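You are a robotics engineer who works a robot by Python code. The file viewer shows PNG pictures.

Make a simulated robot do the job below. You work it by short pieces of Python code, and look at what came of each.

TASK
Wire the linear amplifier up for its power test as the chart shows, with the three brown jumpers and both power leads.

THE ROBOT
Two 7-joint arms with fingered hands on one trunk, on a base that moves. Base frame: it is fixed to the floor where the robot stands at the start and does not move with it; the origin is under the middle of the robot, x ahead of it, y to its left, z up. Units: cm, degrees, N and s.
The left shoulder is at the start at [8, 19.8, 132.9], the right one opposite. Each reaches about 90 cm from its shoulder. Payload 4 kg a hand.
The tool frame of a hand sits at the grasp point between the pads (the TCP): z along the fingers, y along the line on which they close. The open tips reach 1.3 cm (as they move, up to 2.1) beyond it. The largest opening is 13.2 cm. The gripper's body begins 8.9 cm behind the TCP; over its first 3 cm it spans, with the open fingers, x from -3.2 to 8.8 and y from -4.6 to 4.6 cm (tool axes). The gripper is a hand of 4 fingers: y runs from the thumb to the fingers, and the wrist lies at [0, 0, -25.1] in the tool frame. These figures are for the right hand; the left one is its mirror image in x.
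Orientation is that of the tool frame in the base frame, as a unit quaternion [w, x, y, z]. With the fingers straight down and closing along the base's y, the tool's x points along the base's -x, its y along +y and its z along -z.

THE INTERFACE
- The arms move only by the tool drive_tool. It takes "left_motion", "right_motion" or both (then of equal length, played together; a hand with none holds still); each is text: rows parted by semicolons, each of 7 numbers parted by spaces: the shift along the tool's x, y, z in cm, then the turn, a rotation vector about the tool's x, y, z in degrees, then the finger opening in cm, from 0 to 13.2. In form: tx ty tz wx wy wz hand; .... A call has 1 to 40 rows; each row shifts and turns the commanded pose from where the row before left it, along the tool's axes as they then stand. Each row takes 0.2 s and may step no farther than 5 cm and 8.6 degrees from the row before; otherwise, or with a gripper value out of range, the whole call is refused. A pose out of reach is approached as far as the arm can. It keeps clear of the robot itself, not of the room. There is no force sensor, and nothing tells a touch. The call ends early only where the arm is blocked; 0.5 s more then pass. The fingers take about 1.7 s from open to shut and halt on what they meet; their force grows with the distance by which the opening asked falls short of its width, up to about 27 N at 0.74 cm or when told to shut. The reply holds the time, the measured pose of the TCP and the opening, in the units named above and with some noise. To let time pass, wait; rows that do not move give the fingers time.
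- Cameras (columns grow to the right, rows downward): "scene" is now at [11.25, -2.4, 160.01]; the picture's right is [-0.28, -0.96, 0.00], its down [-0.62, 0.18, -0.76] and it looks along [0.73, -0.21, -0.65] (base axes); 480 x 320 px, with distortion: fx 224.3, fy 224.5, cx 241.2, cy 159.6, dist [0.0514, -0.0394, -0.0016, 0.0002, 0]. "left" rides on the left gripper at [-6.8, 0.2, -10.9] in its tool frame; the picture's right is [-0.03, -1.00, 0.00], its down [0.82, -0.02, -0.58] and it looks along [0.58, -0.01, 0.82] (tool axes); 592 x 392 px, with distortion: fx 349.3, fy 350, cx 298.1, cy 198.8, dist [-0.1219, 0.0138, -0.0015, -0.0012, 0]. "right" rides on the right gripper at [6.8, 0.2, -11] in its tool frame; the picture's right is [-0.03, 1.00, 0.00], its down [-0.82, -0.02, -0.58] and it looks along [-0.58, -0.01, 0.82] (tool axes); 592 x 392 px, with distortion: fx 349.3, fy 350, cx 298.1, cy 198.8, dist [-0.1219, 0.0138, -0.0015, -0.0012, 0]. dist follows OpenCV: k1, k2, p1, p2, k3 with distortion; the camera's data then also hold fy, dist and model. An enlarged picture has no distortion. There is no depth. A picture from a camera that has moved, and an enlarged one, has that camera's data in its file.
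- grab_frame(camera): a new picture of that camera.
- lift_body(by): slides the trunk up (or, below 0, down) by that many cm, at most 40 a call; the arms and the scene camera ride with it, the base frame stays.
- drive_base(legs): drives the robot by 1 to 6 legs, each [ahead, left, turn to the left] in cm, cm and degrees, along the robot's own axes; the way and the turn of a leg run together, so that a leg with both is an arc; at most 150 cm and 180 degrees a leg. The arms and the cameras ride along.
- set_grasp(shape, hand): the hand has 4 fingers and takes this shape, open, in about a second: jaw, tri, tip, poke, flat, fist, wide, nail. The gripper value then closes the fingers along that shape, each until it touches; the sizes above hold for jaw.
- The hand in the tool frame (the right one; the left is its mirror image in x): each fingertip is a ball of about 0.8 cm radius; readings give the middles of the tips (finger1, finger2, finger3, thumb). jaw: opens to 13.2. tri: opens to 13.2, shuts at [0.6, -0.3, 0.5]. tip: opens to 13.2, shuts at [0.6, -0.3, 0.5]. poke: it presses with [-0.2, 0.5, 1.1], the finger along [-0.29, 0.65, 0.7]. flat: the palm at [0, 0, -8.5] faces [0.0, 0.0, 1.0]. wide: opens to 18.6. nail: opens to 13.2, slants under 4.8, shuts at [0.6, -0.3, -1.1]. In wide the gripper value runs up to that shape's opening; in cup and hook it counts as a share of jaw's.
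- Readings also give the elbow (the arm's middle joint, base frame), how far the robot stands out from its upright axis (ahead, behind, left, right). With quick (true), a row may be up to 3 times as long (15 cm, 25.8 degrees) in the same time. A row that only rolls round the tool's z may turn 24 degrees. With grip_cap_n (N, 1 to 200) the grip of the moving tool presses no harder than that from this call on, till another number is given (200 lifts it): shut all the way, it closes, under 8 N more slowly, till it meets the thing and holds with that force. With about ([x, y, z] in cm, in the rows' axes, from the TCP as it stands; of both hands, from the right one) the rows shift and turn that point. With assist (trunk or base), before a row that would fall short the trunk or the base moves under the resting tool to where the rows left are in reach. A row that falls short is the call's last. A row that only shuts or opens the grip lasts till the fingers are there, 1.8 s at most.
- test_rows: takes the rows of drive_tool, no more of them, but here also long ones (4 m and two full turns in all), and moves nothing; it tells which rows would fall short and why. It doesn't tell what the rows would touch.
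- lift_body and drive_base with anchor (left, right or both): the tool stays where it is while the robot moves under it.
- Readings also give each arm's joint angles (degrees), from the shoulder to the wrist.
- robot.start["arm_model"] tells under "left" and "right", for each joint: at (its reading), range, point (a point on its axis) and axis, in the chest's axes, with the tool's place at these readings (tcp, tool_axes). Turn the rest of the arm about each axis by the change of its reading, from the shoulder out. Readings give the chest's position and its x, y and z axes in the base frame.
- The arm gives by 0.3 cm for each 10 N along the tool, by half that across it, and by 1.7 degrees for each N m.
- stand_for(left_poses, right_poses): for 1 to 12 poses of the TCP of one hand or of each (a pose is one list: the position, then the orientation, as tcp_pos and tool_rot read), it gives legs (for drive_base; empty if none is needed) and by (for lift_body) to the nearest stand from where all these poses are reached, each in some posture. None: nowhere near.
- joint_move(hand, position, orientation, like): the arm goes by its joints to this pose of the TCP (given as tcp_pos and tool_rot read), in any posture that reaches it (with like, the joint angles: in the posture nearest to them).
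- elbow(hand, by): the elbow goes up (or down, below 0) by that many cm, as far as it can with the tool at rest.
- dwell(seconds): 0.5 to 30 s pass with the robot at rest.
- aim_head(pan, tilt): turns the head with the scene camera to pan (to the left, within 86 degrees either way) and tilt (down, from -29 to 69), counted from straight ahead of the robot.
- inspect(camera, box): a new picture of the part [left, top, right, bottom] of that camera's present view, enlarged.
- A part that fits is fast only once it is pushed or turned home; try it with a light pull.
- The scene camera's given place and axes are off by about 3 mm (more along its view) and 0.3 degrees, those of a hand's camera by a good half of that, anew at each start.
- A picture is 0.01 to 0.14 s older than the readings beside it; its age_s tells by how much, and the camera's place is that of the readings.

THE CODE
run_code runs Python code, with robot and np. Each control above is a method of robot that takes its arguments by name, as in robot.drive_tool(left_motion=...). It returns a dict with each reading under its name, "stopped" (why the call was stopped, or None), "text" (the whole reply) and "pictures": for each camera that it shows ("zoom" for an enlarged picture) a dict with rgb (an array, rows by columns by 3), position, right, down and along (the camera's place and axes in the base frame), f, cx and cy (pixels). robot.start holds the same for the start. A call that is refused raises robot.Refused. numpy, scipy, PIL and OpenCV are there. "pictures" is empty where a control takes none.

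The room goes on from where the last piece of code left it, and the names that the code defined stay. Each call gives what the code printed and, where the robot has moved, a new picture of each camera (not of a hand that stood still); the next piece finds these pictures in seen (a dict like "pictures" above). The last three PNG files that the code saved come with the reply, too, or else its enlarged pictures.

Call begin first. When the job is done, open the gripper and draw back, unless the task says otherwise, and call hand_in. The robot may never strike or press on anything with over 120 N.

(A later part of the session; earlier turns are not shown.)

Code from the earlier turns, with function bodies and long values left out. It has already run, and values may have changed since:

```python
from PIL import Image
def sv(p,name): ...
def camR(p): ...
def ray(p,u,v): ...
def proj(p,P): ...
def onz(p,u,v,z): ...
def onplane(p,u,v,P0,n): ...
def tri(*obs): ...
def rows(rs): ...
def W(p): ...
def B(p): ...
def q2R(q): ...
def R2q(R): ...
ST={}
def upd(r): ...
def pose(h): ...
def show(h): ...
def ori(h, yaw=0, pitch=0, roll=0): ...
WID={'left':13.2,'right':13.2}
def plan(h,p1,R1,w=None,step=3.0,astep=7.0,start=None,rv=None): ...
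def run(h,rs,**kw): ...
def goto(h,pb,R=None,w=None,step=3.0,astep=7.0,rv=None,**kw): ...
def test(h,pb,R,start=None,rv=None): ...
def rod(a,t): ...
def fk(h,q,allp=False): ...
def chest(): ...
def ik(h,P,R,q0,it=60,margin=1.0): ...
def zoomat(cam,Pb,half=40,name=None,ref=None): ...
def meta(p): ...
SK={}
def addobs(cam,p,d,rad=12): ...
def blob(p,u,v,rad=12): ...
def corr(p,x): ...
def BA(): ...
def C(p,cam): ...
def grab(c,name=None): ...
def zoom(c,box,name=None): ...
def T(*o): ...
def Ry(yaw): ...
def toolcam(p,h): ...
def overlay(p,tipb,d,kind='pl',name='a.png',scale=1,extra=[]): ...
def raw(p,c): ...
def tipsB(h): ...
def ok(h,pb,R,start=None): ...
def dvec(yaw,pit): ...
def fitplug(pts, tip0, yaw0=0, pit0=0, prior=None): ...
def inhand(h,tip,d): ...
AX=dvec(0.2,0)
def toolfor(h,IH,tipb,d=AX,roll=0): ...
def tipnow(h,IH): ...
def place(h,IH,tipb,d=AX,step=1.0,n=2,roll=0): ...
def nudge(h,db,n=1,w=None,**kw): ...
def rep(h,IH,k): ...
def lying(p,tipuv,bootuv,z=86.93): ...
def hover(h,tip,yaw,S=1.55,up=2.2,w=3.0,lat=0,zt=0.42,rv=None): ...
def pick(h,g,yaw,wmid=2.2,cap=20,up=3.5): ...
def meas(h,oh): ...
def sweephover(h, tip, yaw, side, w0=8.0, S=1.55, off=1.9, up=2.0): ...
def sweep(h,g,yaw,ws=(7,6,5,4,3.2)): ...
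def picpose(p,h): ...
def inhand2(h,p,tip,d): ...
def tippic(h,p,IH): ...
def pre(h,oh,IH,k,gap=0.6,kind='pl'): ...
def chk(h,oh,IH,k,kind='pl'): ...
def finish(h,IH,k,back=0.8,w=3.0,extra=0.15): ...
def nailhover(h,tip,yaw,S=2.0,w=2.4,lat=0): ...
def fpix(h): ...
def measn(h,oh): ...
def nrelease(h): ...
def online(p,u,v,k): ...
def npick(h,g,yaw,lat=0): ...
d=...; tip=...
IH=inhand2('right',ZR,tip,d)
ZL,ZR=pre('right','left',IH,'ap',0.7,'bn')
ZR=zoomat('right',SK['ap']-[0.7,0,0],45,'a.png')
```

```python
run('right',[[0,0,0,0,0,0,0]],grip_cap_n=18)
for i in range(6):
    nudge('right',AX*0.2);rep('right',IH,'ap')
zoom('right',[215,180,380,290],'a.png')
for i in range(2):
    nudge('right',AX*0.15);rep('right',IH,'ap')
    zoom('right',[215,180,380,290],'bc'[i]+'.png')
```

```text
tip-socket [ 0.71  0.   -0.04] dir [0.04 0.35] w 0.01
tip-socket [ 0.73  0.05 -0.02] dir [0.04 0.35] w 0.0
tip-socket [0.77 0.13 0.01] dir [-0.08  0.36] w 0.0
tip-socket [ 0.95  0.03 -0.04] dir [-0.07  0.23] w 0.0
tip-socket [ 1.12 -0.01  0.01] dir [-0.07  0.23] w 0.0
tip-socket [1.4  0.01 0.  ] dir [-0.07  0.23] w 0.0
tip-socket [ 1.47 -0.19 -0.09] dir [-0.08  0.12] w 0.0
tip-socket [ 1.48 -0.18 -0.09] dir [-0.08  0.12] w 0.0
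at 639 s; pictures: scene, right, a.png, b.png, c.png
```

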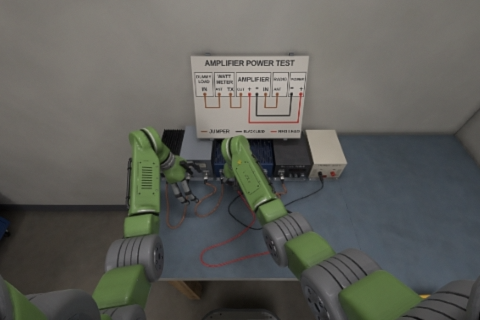

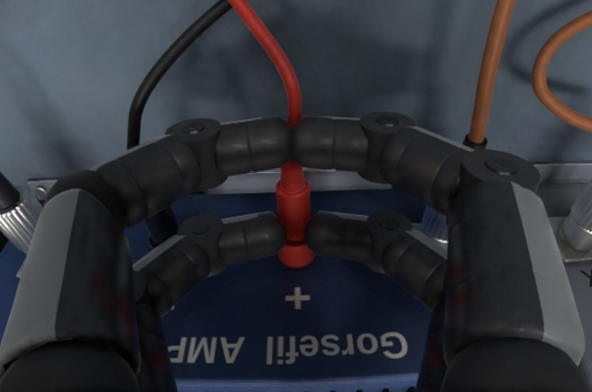

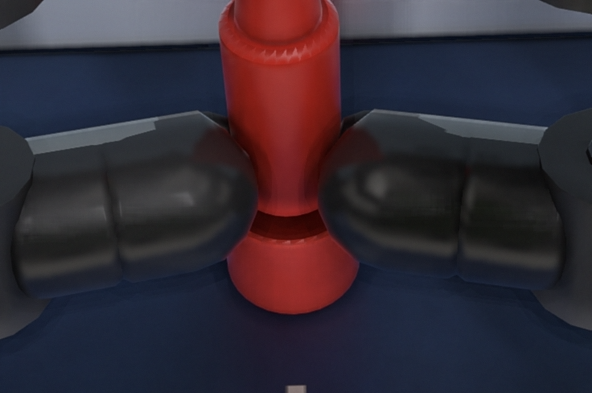

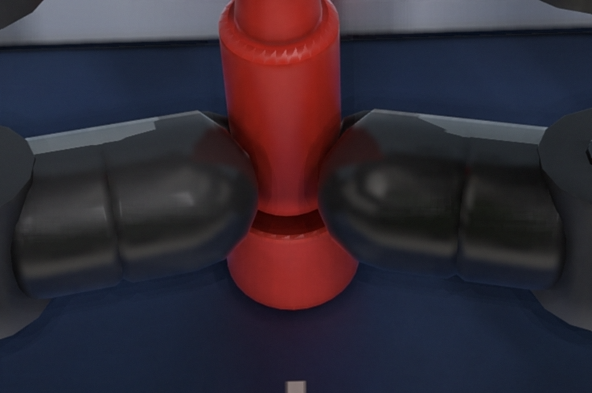

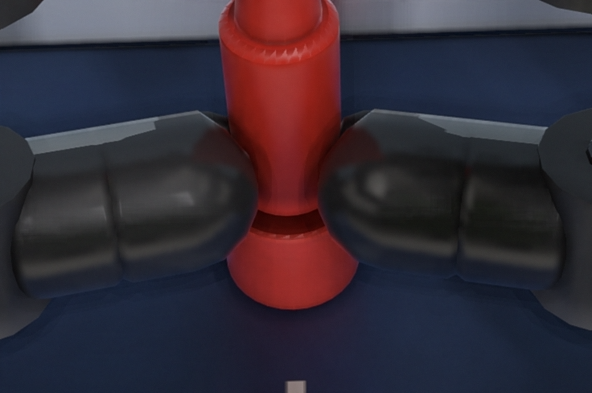

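```python
nudge('right',-AX*0.72,n=4);rep('right',IH,'ap')
zoom('right',[215,180,380,290],'c.png')
nudge('right',AX*0.25)
def nrelease2(h):
    run(h,[[0,0,0,0,0,0,1.8]]*2)
    nudge(h,-AX*2.8+[0,0,-0.1],n=6)
    zoom(h,[130,80,460,300],'b.png')
    nudge(h,[0,0,4.5],n=6)
nrelease2('right')
goto('right',[70,0,98],ori('right',0),step=2,w=4)
ZL=zoomat('left',SK['ap']-[1.5,0,0],33,'a.png')
```

```text
tip-socket [ 1.46 -0.2  -0.06] dir [-0.07  0.46] w 0.0
at 646 s; pictures: scene, right, c.png, b.png, a.png
```

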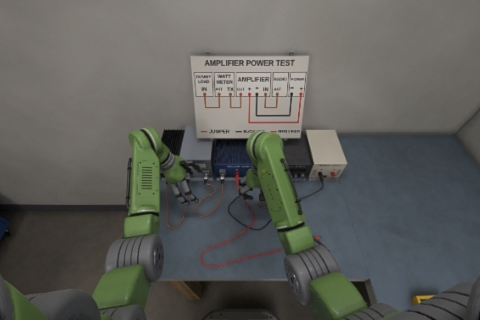

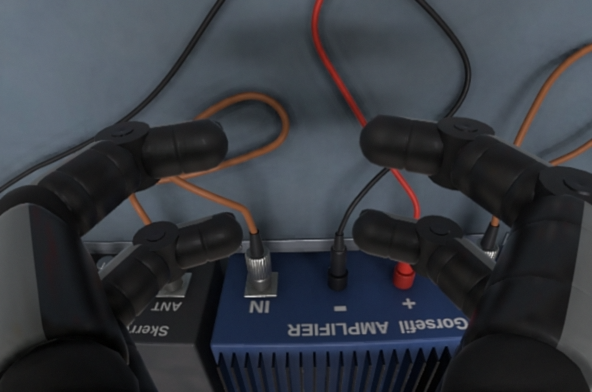

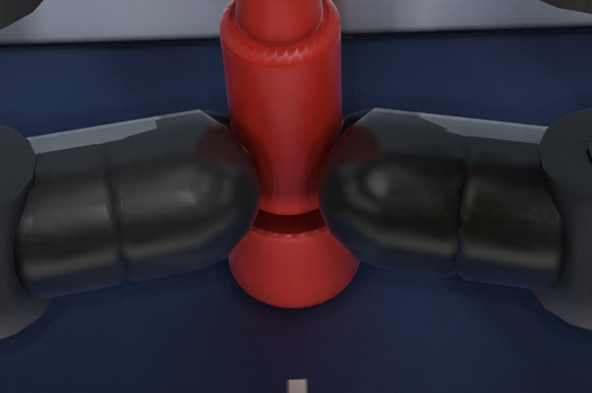

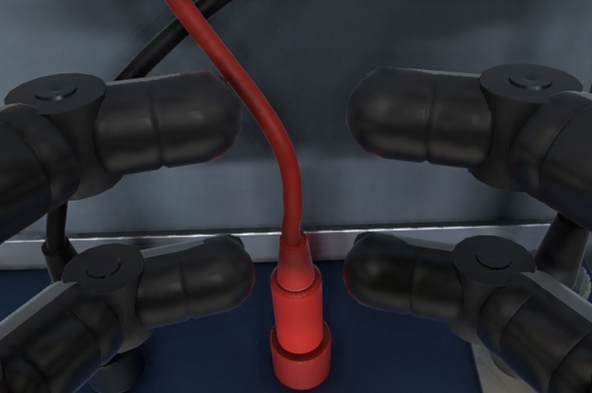

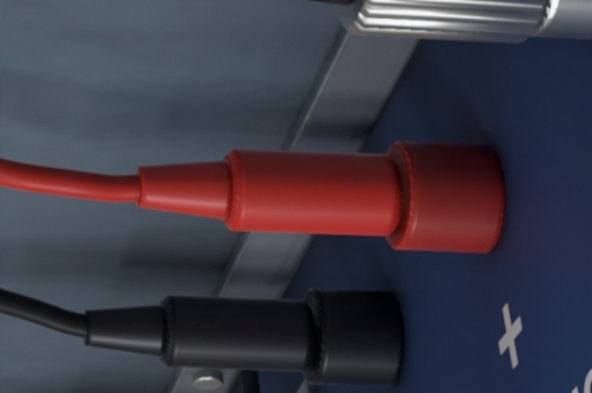

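```python
goto('left',[72,29,100],ori('left',-40,8),step=2,astep=6,w=11)
goto('left',[68,33,100],ori('left',0,0),step=2,astep=6)
goto('right',[64,-14,97],ori('right',-40),step=2,astep=6,w=4)
print(ok('right',[59,-18,92],ori('right',-75)),ok('right',[58.5,-18.8,85.8],ori('right',-75)))
goto('right',[59.5,-17.5,92],ori('right',-75),step=1.5,astep=6,w=4)
show('right')
ZR=zoom('right',[160,60,430,240],'a.png')
```

```text
every row is in reach every row is in reach
right B pos [ 59.37 -17.67  92.18] x [-0.26  0.97  0.01] z [-0.    0.01 -1.  ] w 4.0 j [7.7, -13.8, 20.1, 104.8, 122.9, 144.6, 100.4] t 654.7
at 655 s; pictures: scene, right, left, a.png
```

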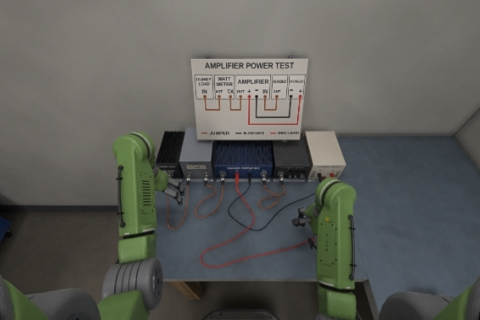

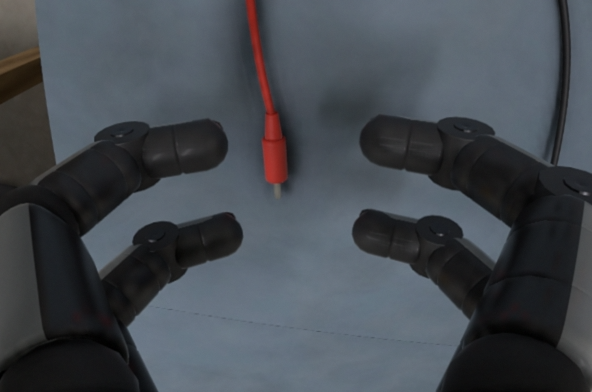

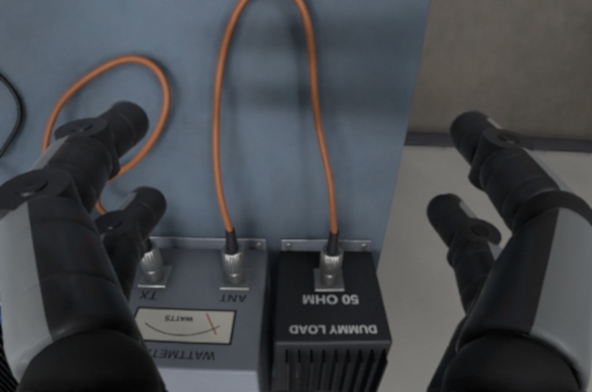

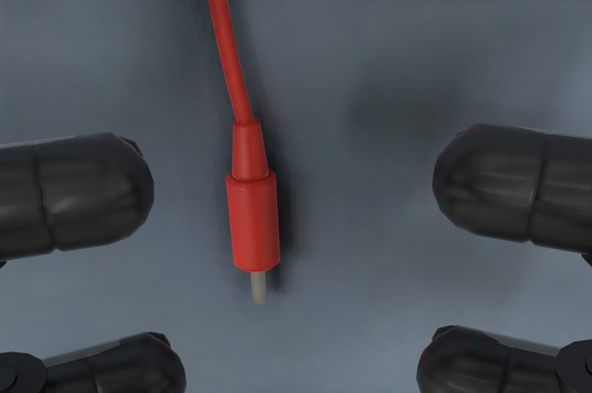

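```python
tip,yaw=lying(ZR,(260,304),(246,121),z=86.7)
g=nailhover('right',tip,yaw,S=2.2,w=2.3)
npick('right',g,yaw,-0.08)
zoom('right',[180,120,420,280],'c.png')
goto('right',[63,-25,93],ori('right',-40),step=1.2,astep=4)
goto('right',[68,-31,91],ori('right',0),step=1.2,astep=4)
goto('left',[72,18,101],ori('left',-40,8),step=2,astep=6,w=11)
print(ok('left',[74,-13,97],ori('left',-88,22)))
goto('left',[74,-13,97],ori('left',-88,22),step=2,astep=6)
upd(robot.dwell(seconds=0.5));print(ST['right_fingertips']);show('left');show('right')
ZL,ZR=measn('right','left')
```

```text
tip [ 59.56 -22.56  86.7 ] len 5.1926597325643185 yaw -74.92617259317313
down 86.09 85.67
0.56 [[1.87, 0.66, -0.98], [-1.76, 1.29, -1.12], [-1.79, -1.25, -1.07], [1.9, -0.95, -1.04]] [ 58.4  -18.55  85.68]
0.09 [[1.82, 0.53, -1.12], [-1.81, 1.11, -1.08], [-1.8, -1.16, -1.1], [1.85, -0.79, -1.1]]
every row is in reach
[[1.82, 0.53, -1.12], [-1.81, 0.99, -1.1], [-1.8, -1.16, -1.1], [1.94, -0.77, -1.11]]
left B pos [ 74.12 -13.14  96.96] x [ 0.04 -0.93  0.37] z [ 0.01 -0.37 -0.93] w 10.96 j [-33.2, 28.6, 21.8, 51.1, 163.7, 107.2, 2.8] t 673.5
right B pos [ 68.05 -30.99  90.91] x [-1. -0.  0.] z [-0. -0. -1.] w 0.07 j [23.7, 5.0, 24.2, 77.4, 129.1, 135.6, 15.6] t 673.5
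at 674 s; pictures: scene, right, left, c.png, a.png, b.png
```

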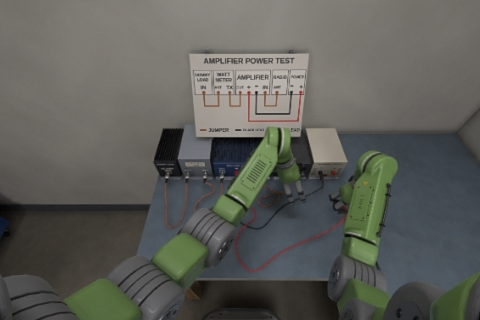

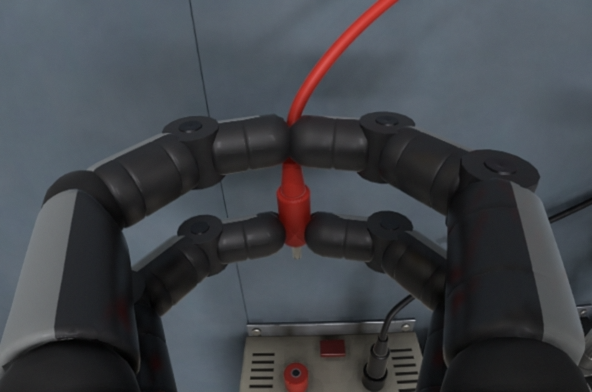

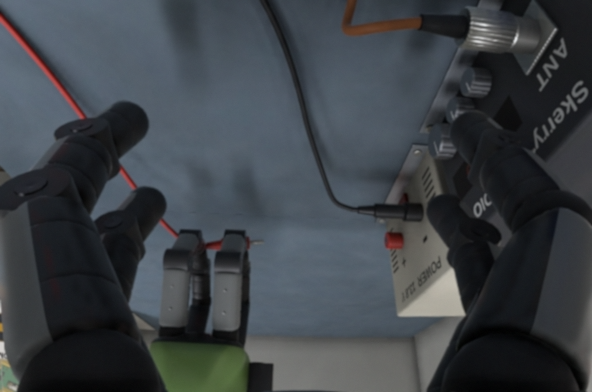

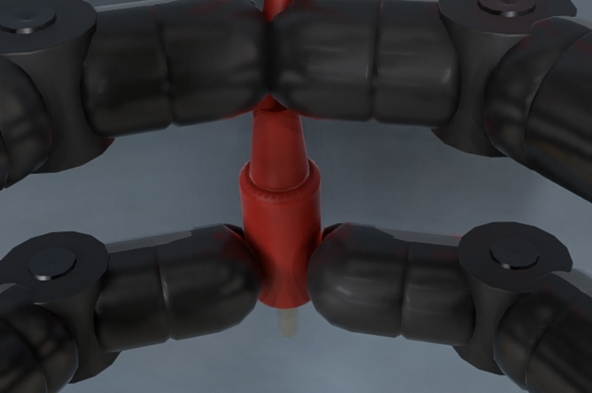

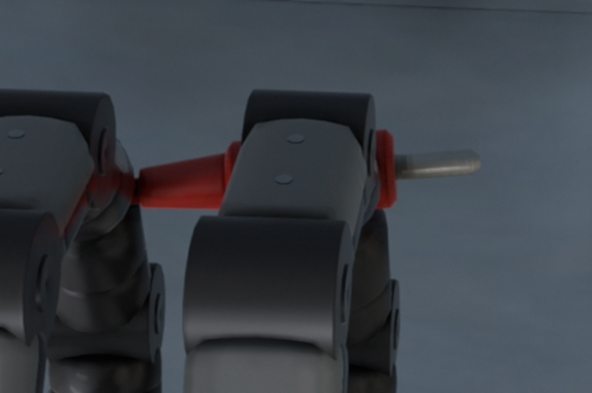

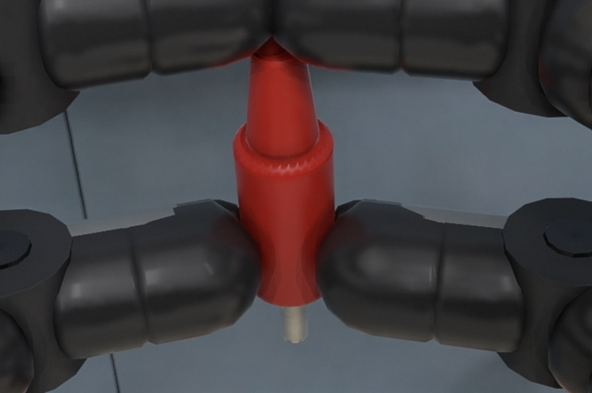

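```python
tip,d=fitplug([(ZL,481,161,0),(ZL,142,188,None),(ZL,222,181,None),(ZR,295,334,0.1),(ZR,283,146,3.75),(ZR,278,55,None)],[72,-31,91],0,-7)
IH=inhand2('right',ZR,tip,d);print(IH)
place('right',IH,SK['pp']+[-4,0,0.6],n=1)
ZL,ZR=pre('right','left',IH,'pp',0.8,'bn')
```

```text
fit [ 72.01 -31.2   91.17   0.5   -7.71] res [-0.04 -0.04  0.    0.   -0.02  0.05  0.    0.   -0.  ]
(array([-4.02, -0.03, -0.26]), array([-0.99,  0.01,  0.13]))
tip [ 79.34 -31.41  91.18] err [-0.    0.02  0.14] dir [0.53 0.16]
tip [ 82.46 -31.4   90.32] err [-0.08  0.03 -0.12] dir [-0.16  0.03]
by picture [-0.75 -0.   -0.  ]
at 678 s; pictures: scene, right, b.png, a.png
```

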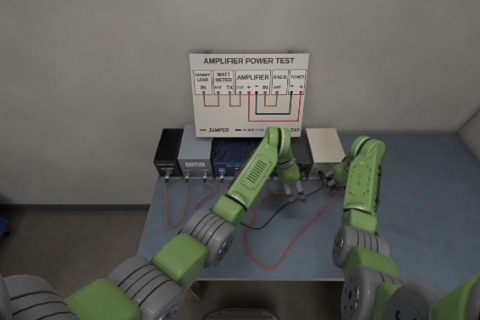

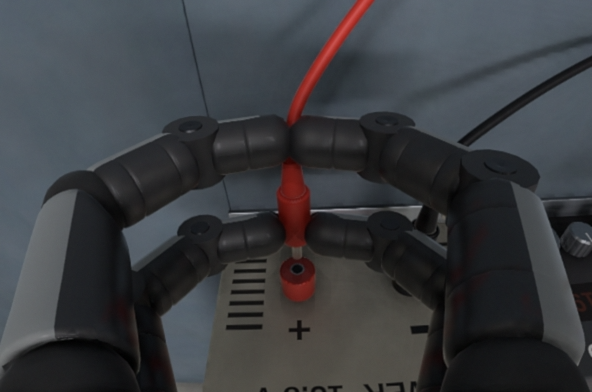

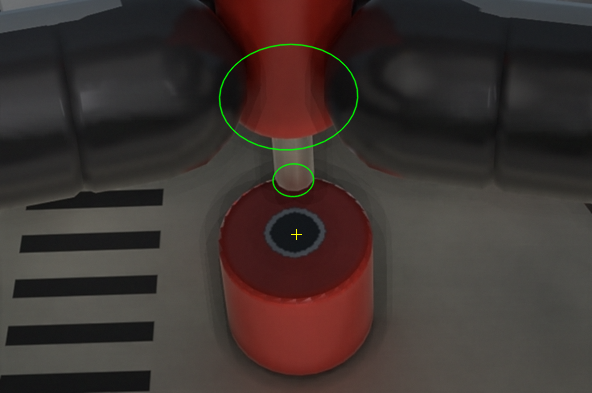

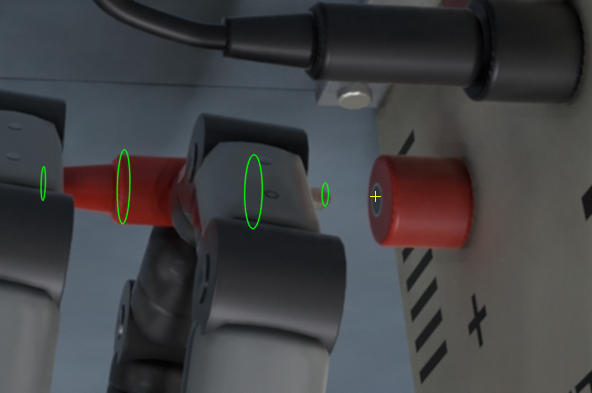

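```python
nudge('right',[0.35,0,0])
for i in range(3):
    nudge('right',AX*0.3);rep('right',IH,'pp')
ZR=zoomat('right',SK['pp']-[0.7,0,0],45,'a.png')
```

```text
tip-socket [-0.09 -0.06 -0.22] dir [-0.14 -0.1 ] w 0.07
tip-socket [0.2  0.05 0.06] dir [-0.14 -0.1 ] w 0.07
tip-socket [ 0.34 -0.09 -0.24] dir [-0.14 -0.1 ] w 0.06
at 681 s; pictures: scene, right, a.png
```

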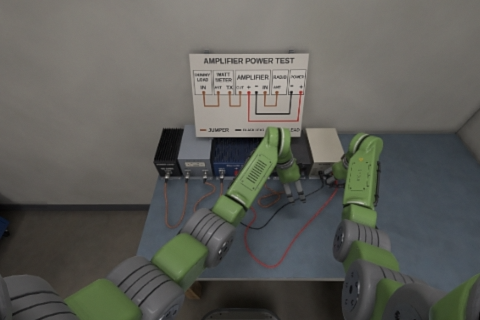

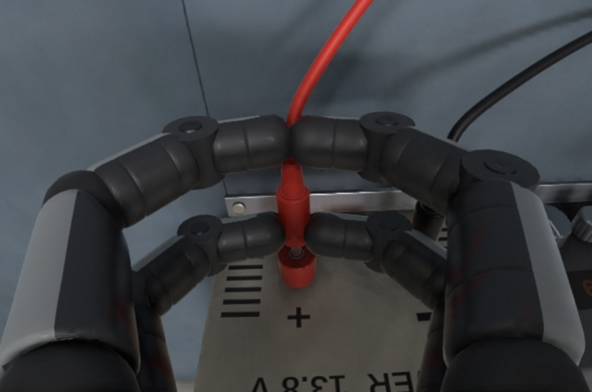

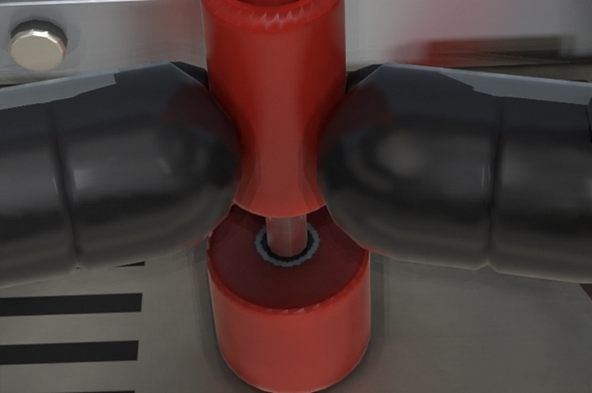

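```python
run('right',[[0,0,0,0,0,0,0]],grip_cap_n=18)
for i in range(6):
    nudge('right',AX*0.2);rep('right',IH,'pp')
zoom('right',[215,180,380,290],'a.png')
for i in range(2):
    nudge('right',AX*0.17);rep('right',IH,'pp')
    zoom('right',[215,180,380,290],'bc'[i]+'.png')
```

```text
tip-socket [ 0.61 -0.04 -0.14] dir [-0.14  0.03] w 0.04
tip-socket [ 0.76 -0.01 -0.04] dir [-0.16  0.03] w 0.04
tip-socket [ 0.94 -0.06 -0.05] dir [-0.14 -0.09] w 0.04
tip-socket [ 1.03 -0.11  0.13] dir [-0.27  0.03] w 0.04
tip-socket [ 1.27  0.11 -0.12] dir [-0.27 -0.1 ] w 0.04
tip-socket [ 1.48 -0.14 -0.16] dir [-0.27  0.03] w 0.04
tip-socket [ 1.48 -0.14 -0.16] dir [-0.27  0.03] w 0.04
tip-socket [ 1.49 -0.14 -0.17] dir [-0.27  0.03] w 0.04
at 685 s; pictures: scene, right, a.png, b.png, c.png
```

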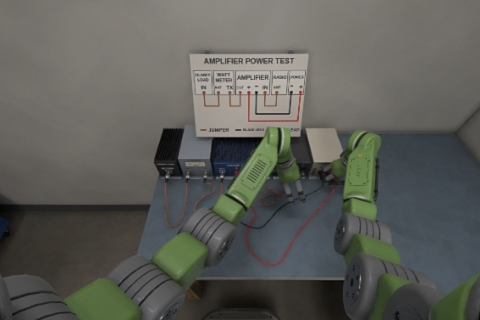

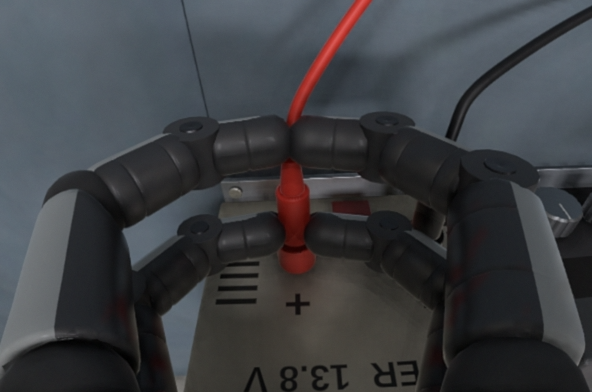

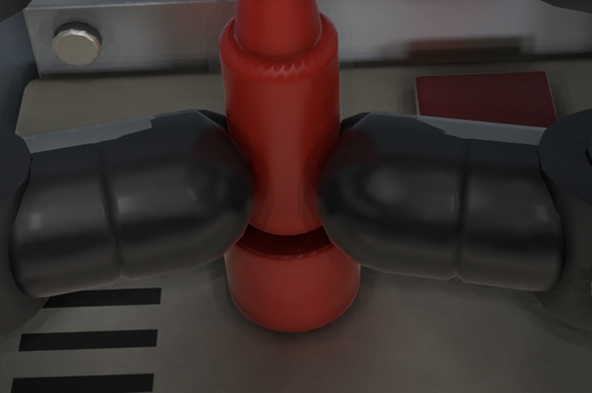

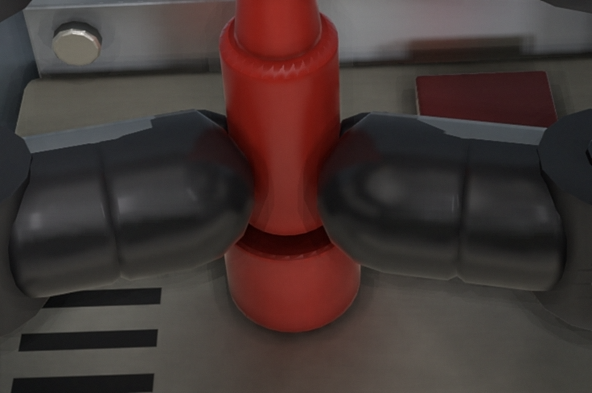

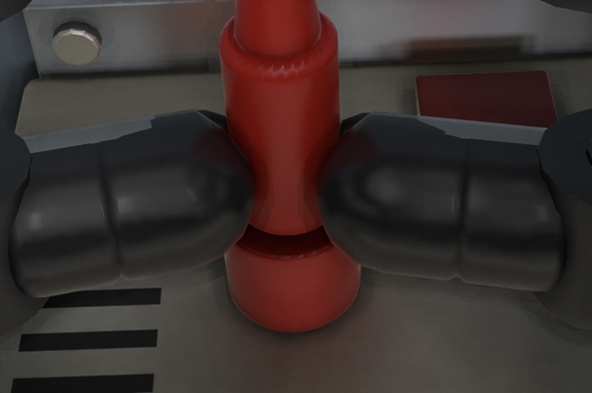

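```python
nudge('right',-AX*0.8,n=4);rep('right',IH,'pp')
zoom('right',[215,180,380,290],'c.png')
nudge('right',AX*0.25)
nrelease2('right')
goto('right',[70,-33,99],ori('right',0),step=2,w=4)
ZL=zoomat('left',(SK['pp']+SK['pm'])/2-[1.5,0,0],40,'a.png')
```

```text
tip-socket [ 1.49 -0.12 -0.13] dir [-0.16  0.03] w 0.0
at 693 s; pictures: scene, right, c.png, b.png, a.png
```

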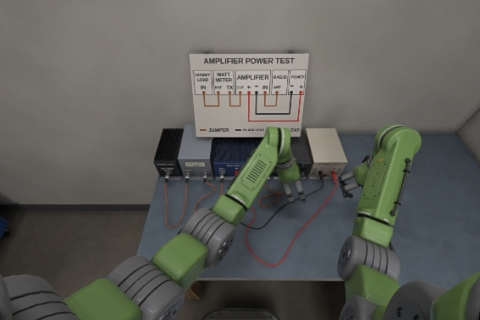

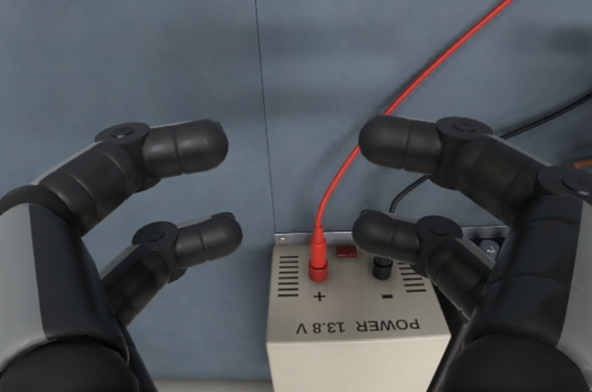

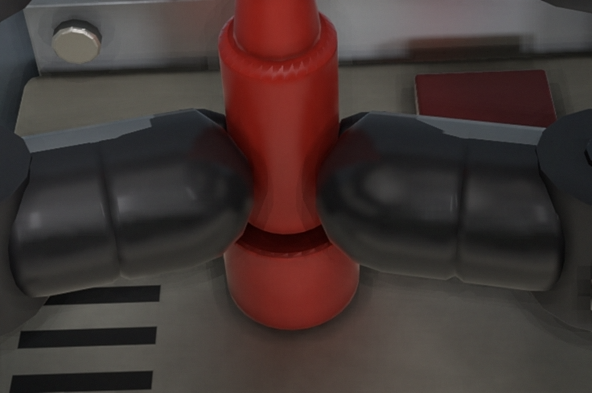

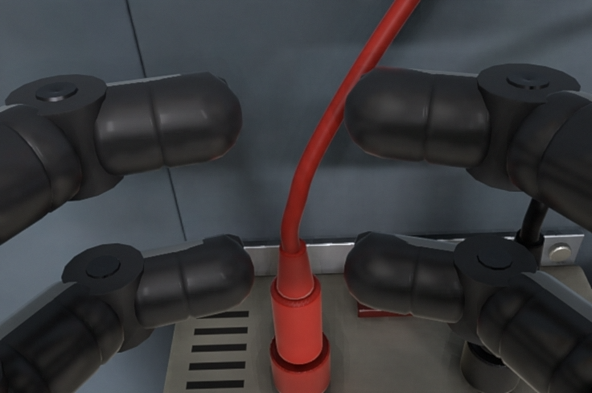

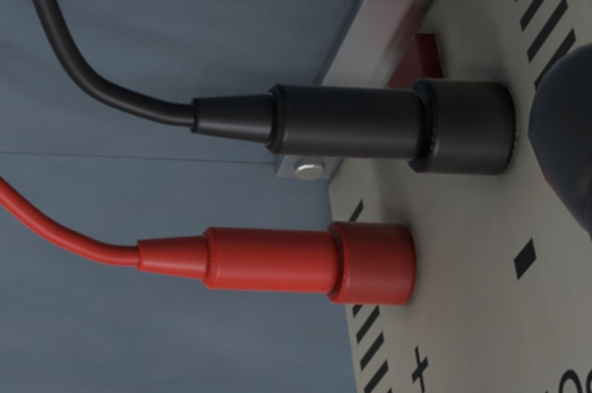

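```python
ims=[]
for y,ks in [(8,['inn','rant']),(22,['ap','am']),(33,['tx','out']),(46,['load','ant'])]:
    goto('left',[74.5,y,98.5],ori('left',-88,20),step=2,astep=6)
    Z=zoomat('left',(SK[ks[0]]+SK[ks[1]])/2-[1.5,0,0],48)
    ims.append(Z['rgb'][::-1,::-1])
Image.fromarray(np.vstack([np.hstack(ims[:2]),np.hstack(ims[2:])])).save('a.png')
show('left')
```

```text
left B pos [74.28 46.05 98.37] x [ 0.03 -0.94  0.34] z [ 0.02 -0.34 -0.94] w 10.96 j [32.3, 22.9, 38.6, 38.8, 143.8, 141.0, -80.3] t 701.5
at 701 s; pictures: scene, left, a.png
```

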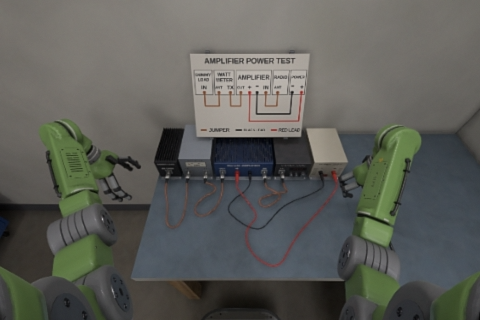

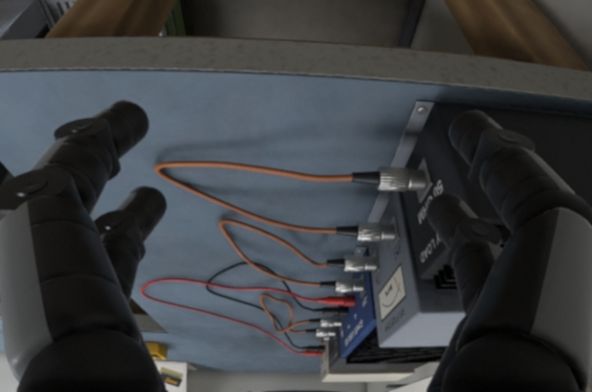

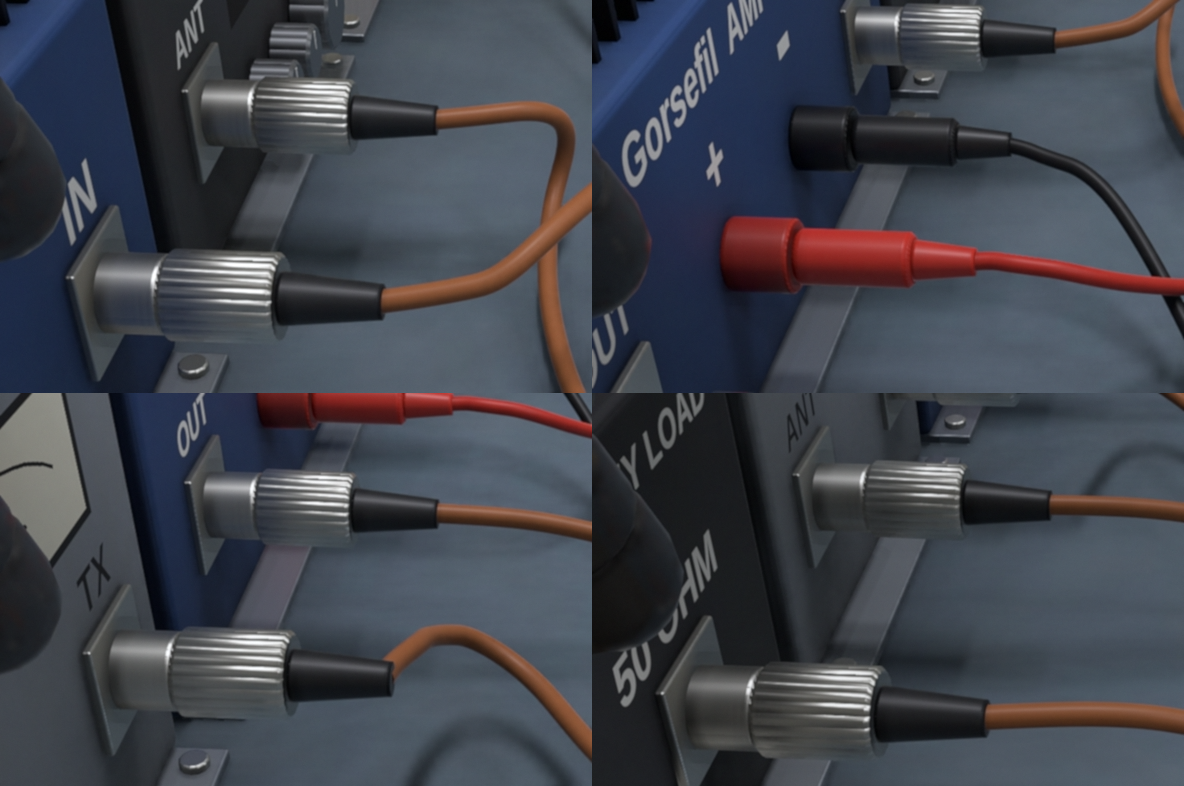

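```python
goto('right',[68,-33,102],ori('right',0),step=2)
upd(robot.set_grasp(shape='jaw',hand='right'));WID['right']=13.2
run('right',[[0,0,0,0,0,0,13.2]],grip_cap_n=200)
goto('left',[69,42,102],ori('left',-20,0),step=2,astep=6,w=13.2)
upd(robot.drive_base(legs=[[-10,0,0]]))
upd(robot.dwell(seconds=3))
show('left');show('right')
zoomat('scene',[80,2,98],80,'a.png');zoomat('scene',[75,20,88],42,'b.png');zoomat('scene',[75,-14,88],42,'c.png')
```

```text
left B pos [ 58.96  41.95 102.17] x [ 0.94 -0.34  0.  ] z [-0. -0. -1.] w 13.2 j [21.8, -2.8, 52.6, 64.4, 117.2, 151.4, -14.7] t 711.9
right B pos [ 57.85 -33.39 101.93] x [-1. -0. -0.] z [ 0.  0. -1.] w 13.17 j [26.7, 2.4, 41.3, 73.1, 110.9, 158.5, -5.8] t 711.9
at 712 s; pictures: scene, right, left, a.png, b.png, c.png
```

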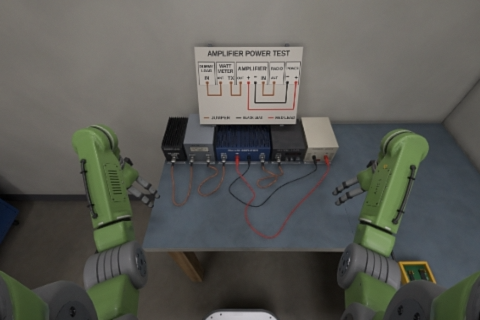

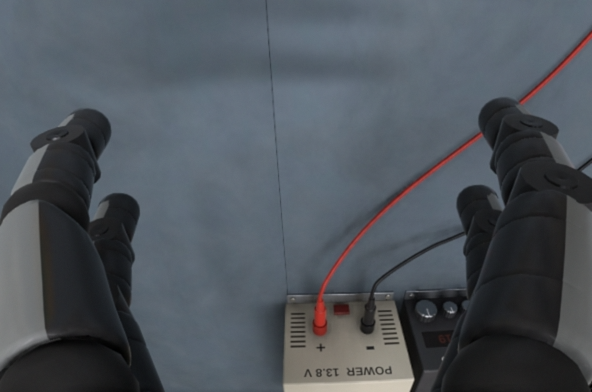

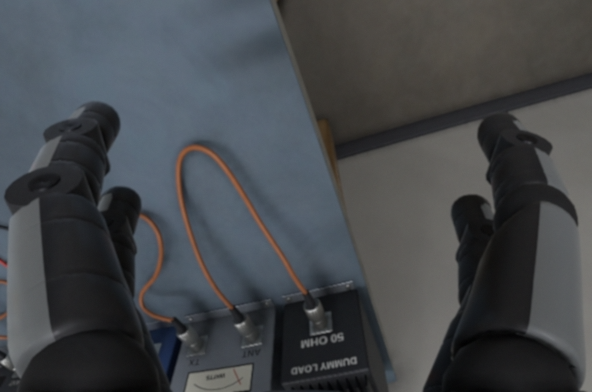

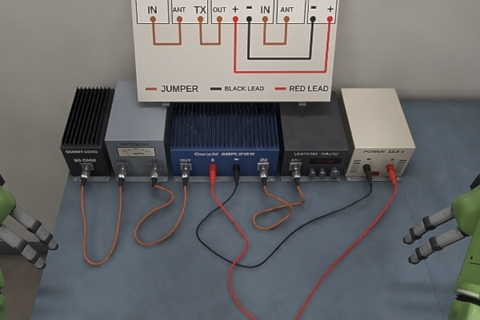

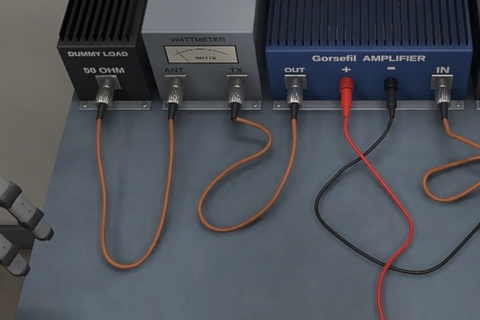

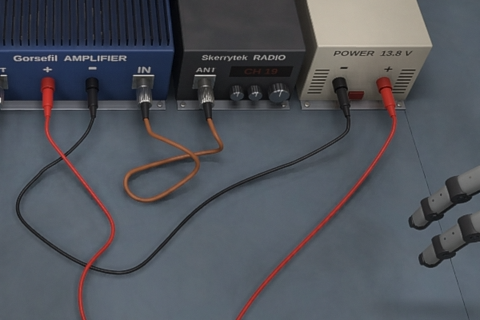

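Request:
hand_in()

```text
Handed in.
```

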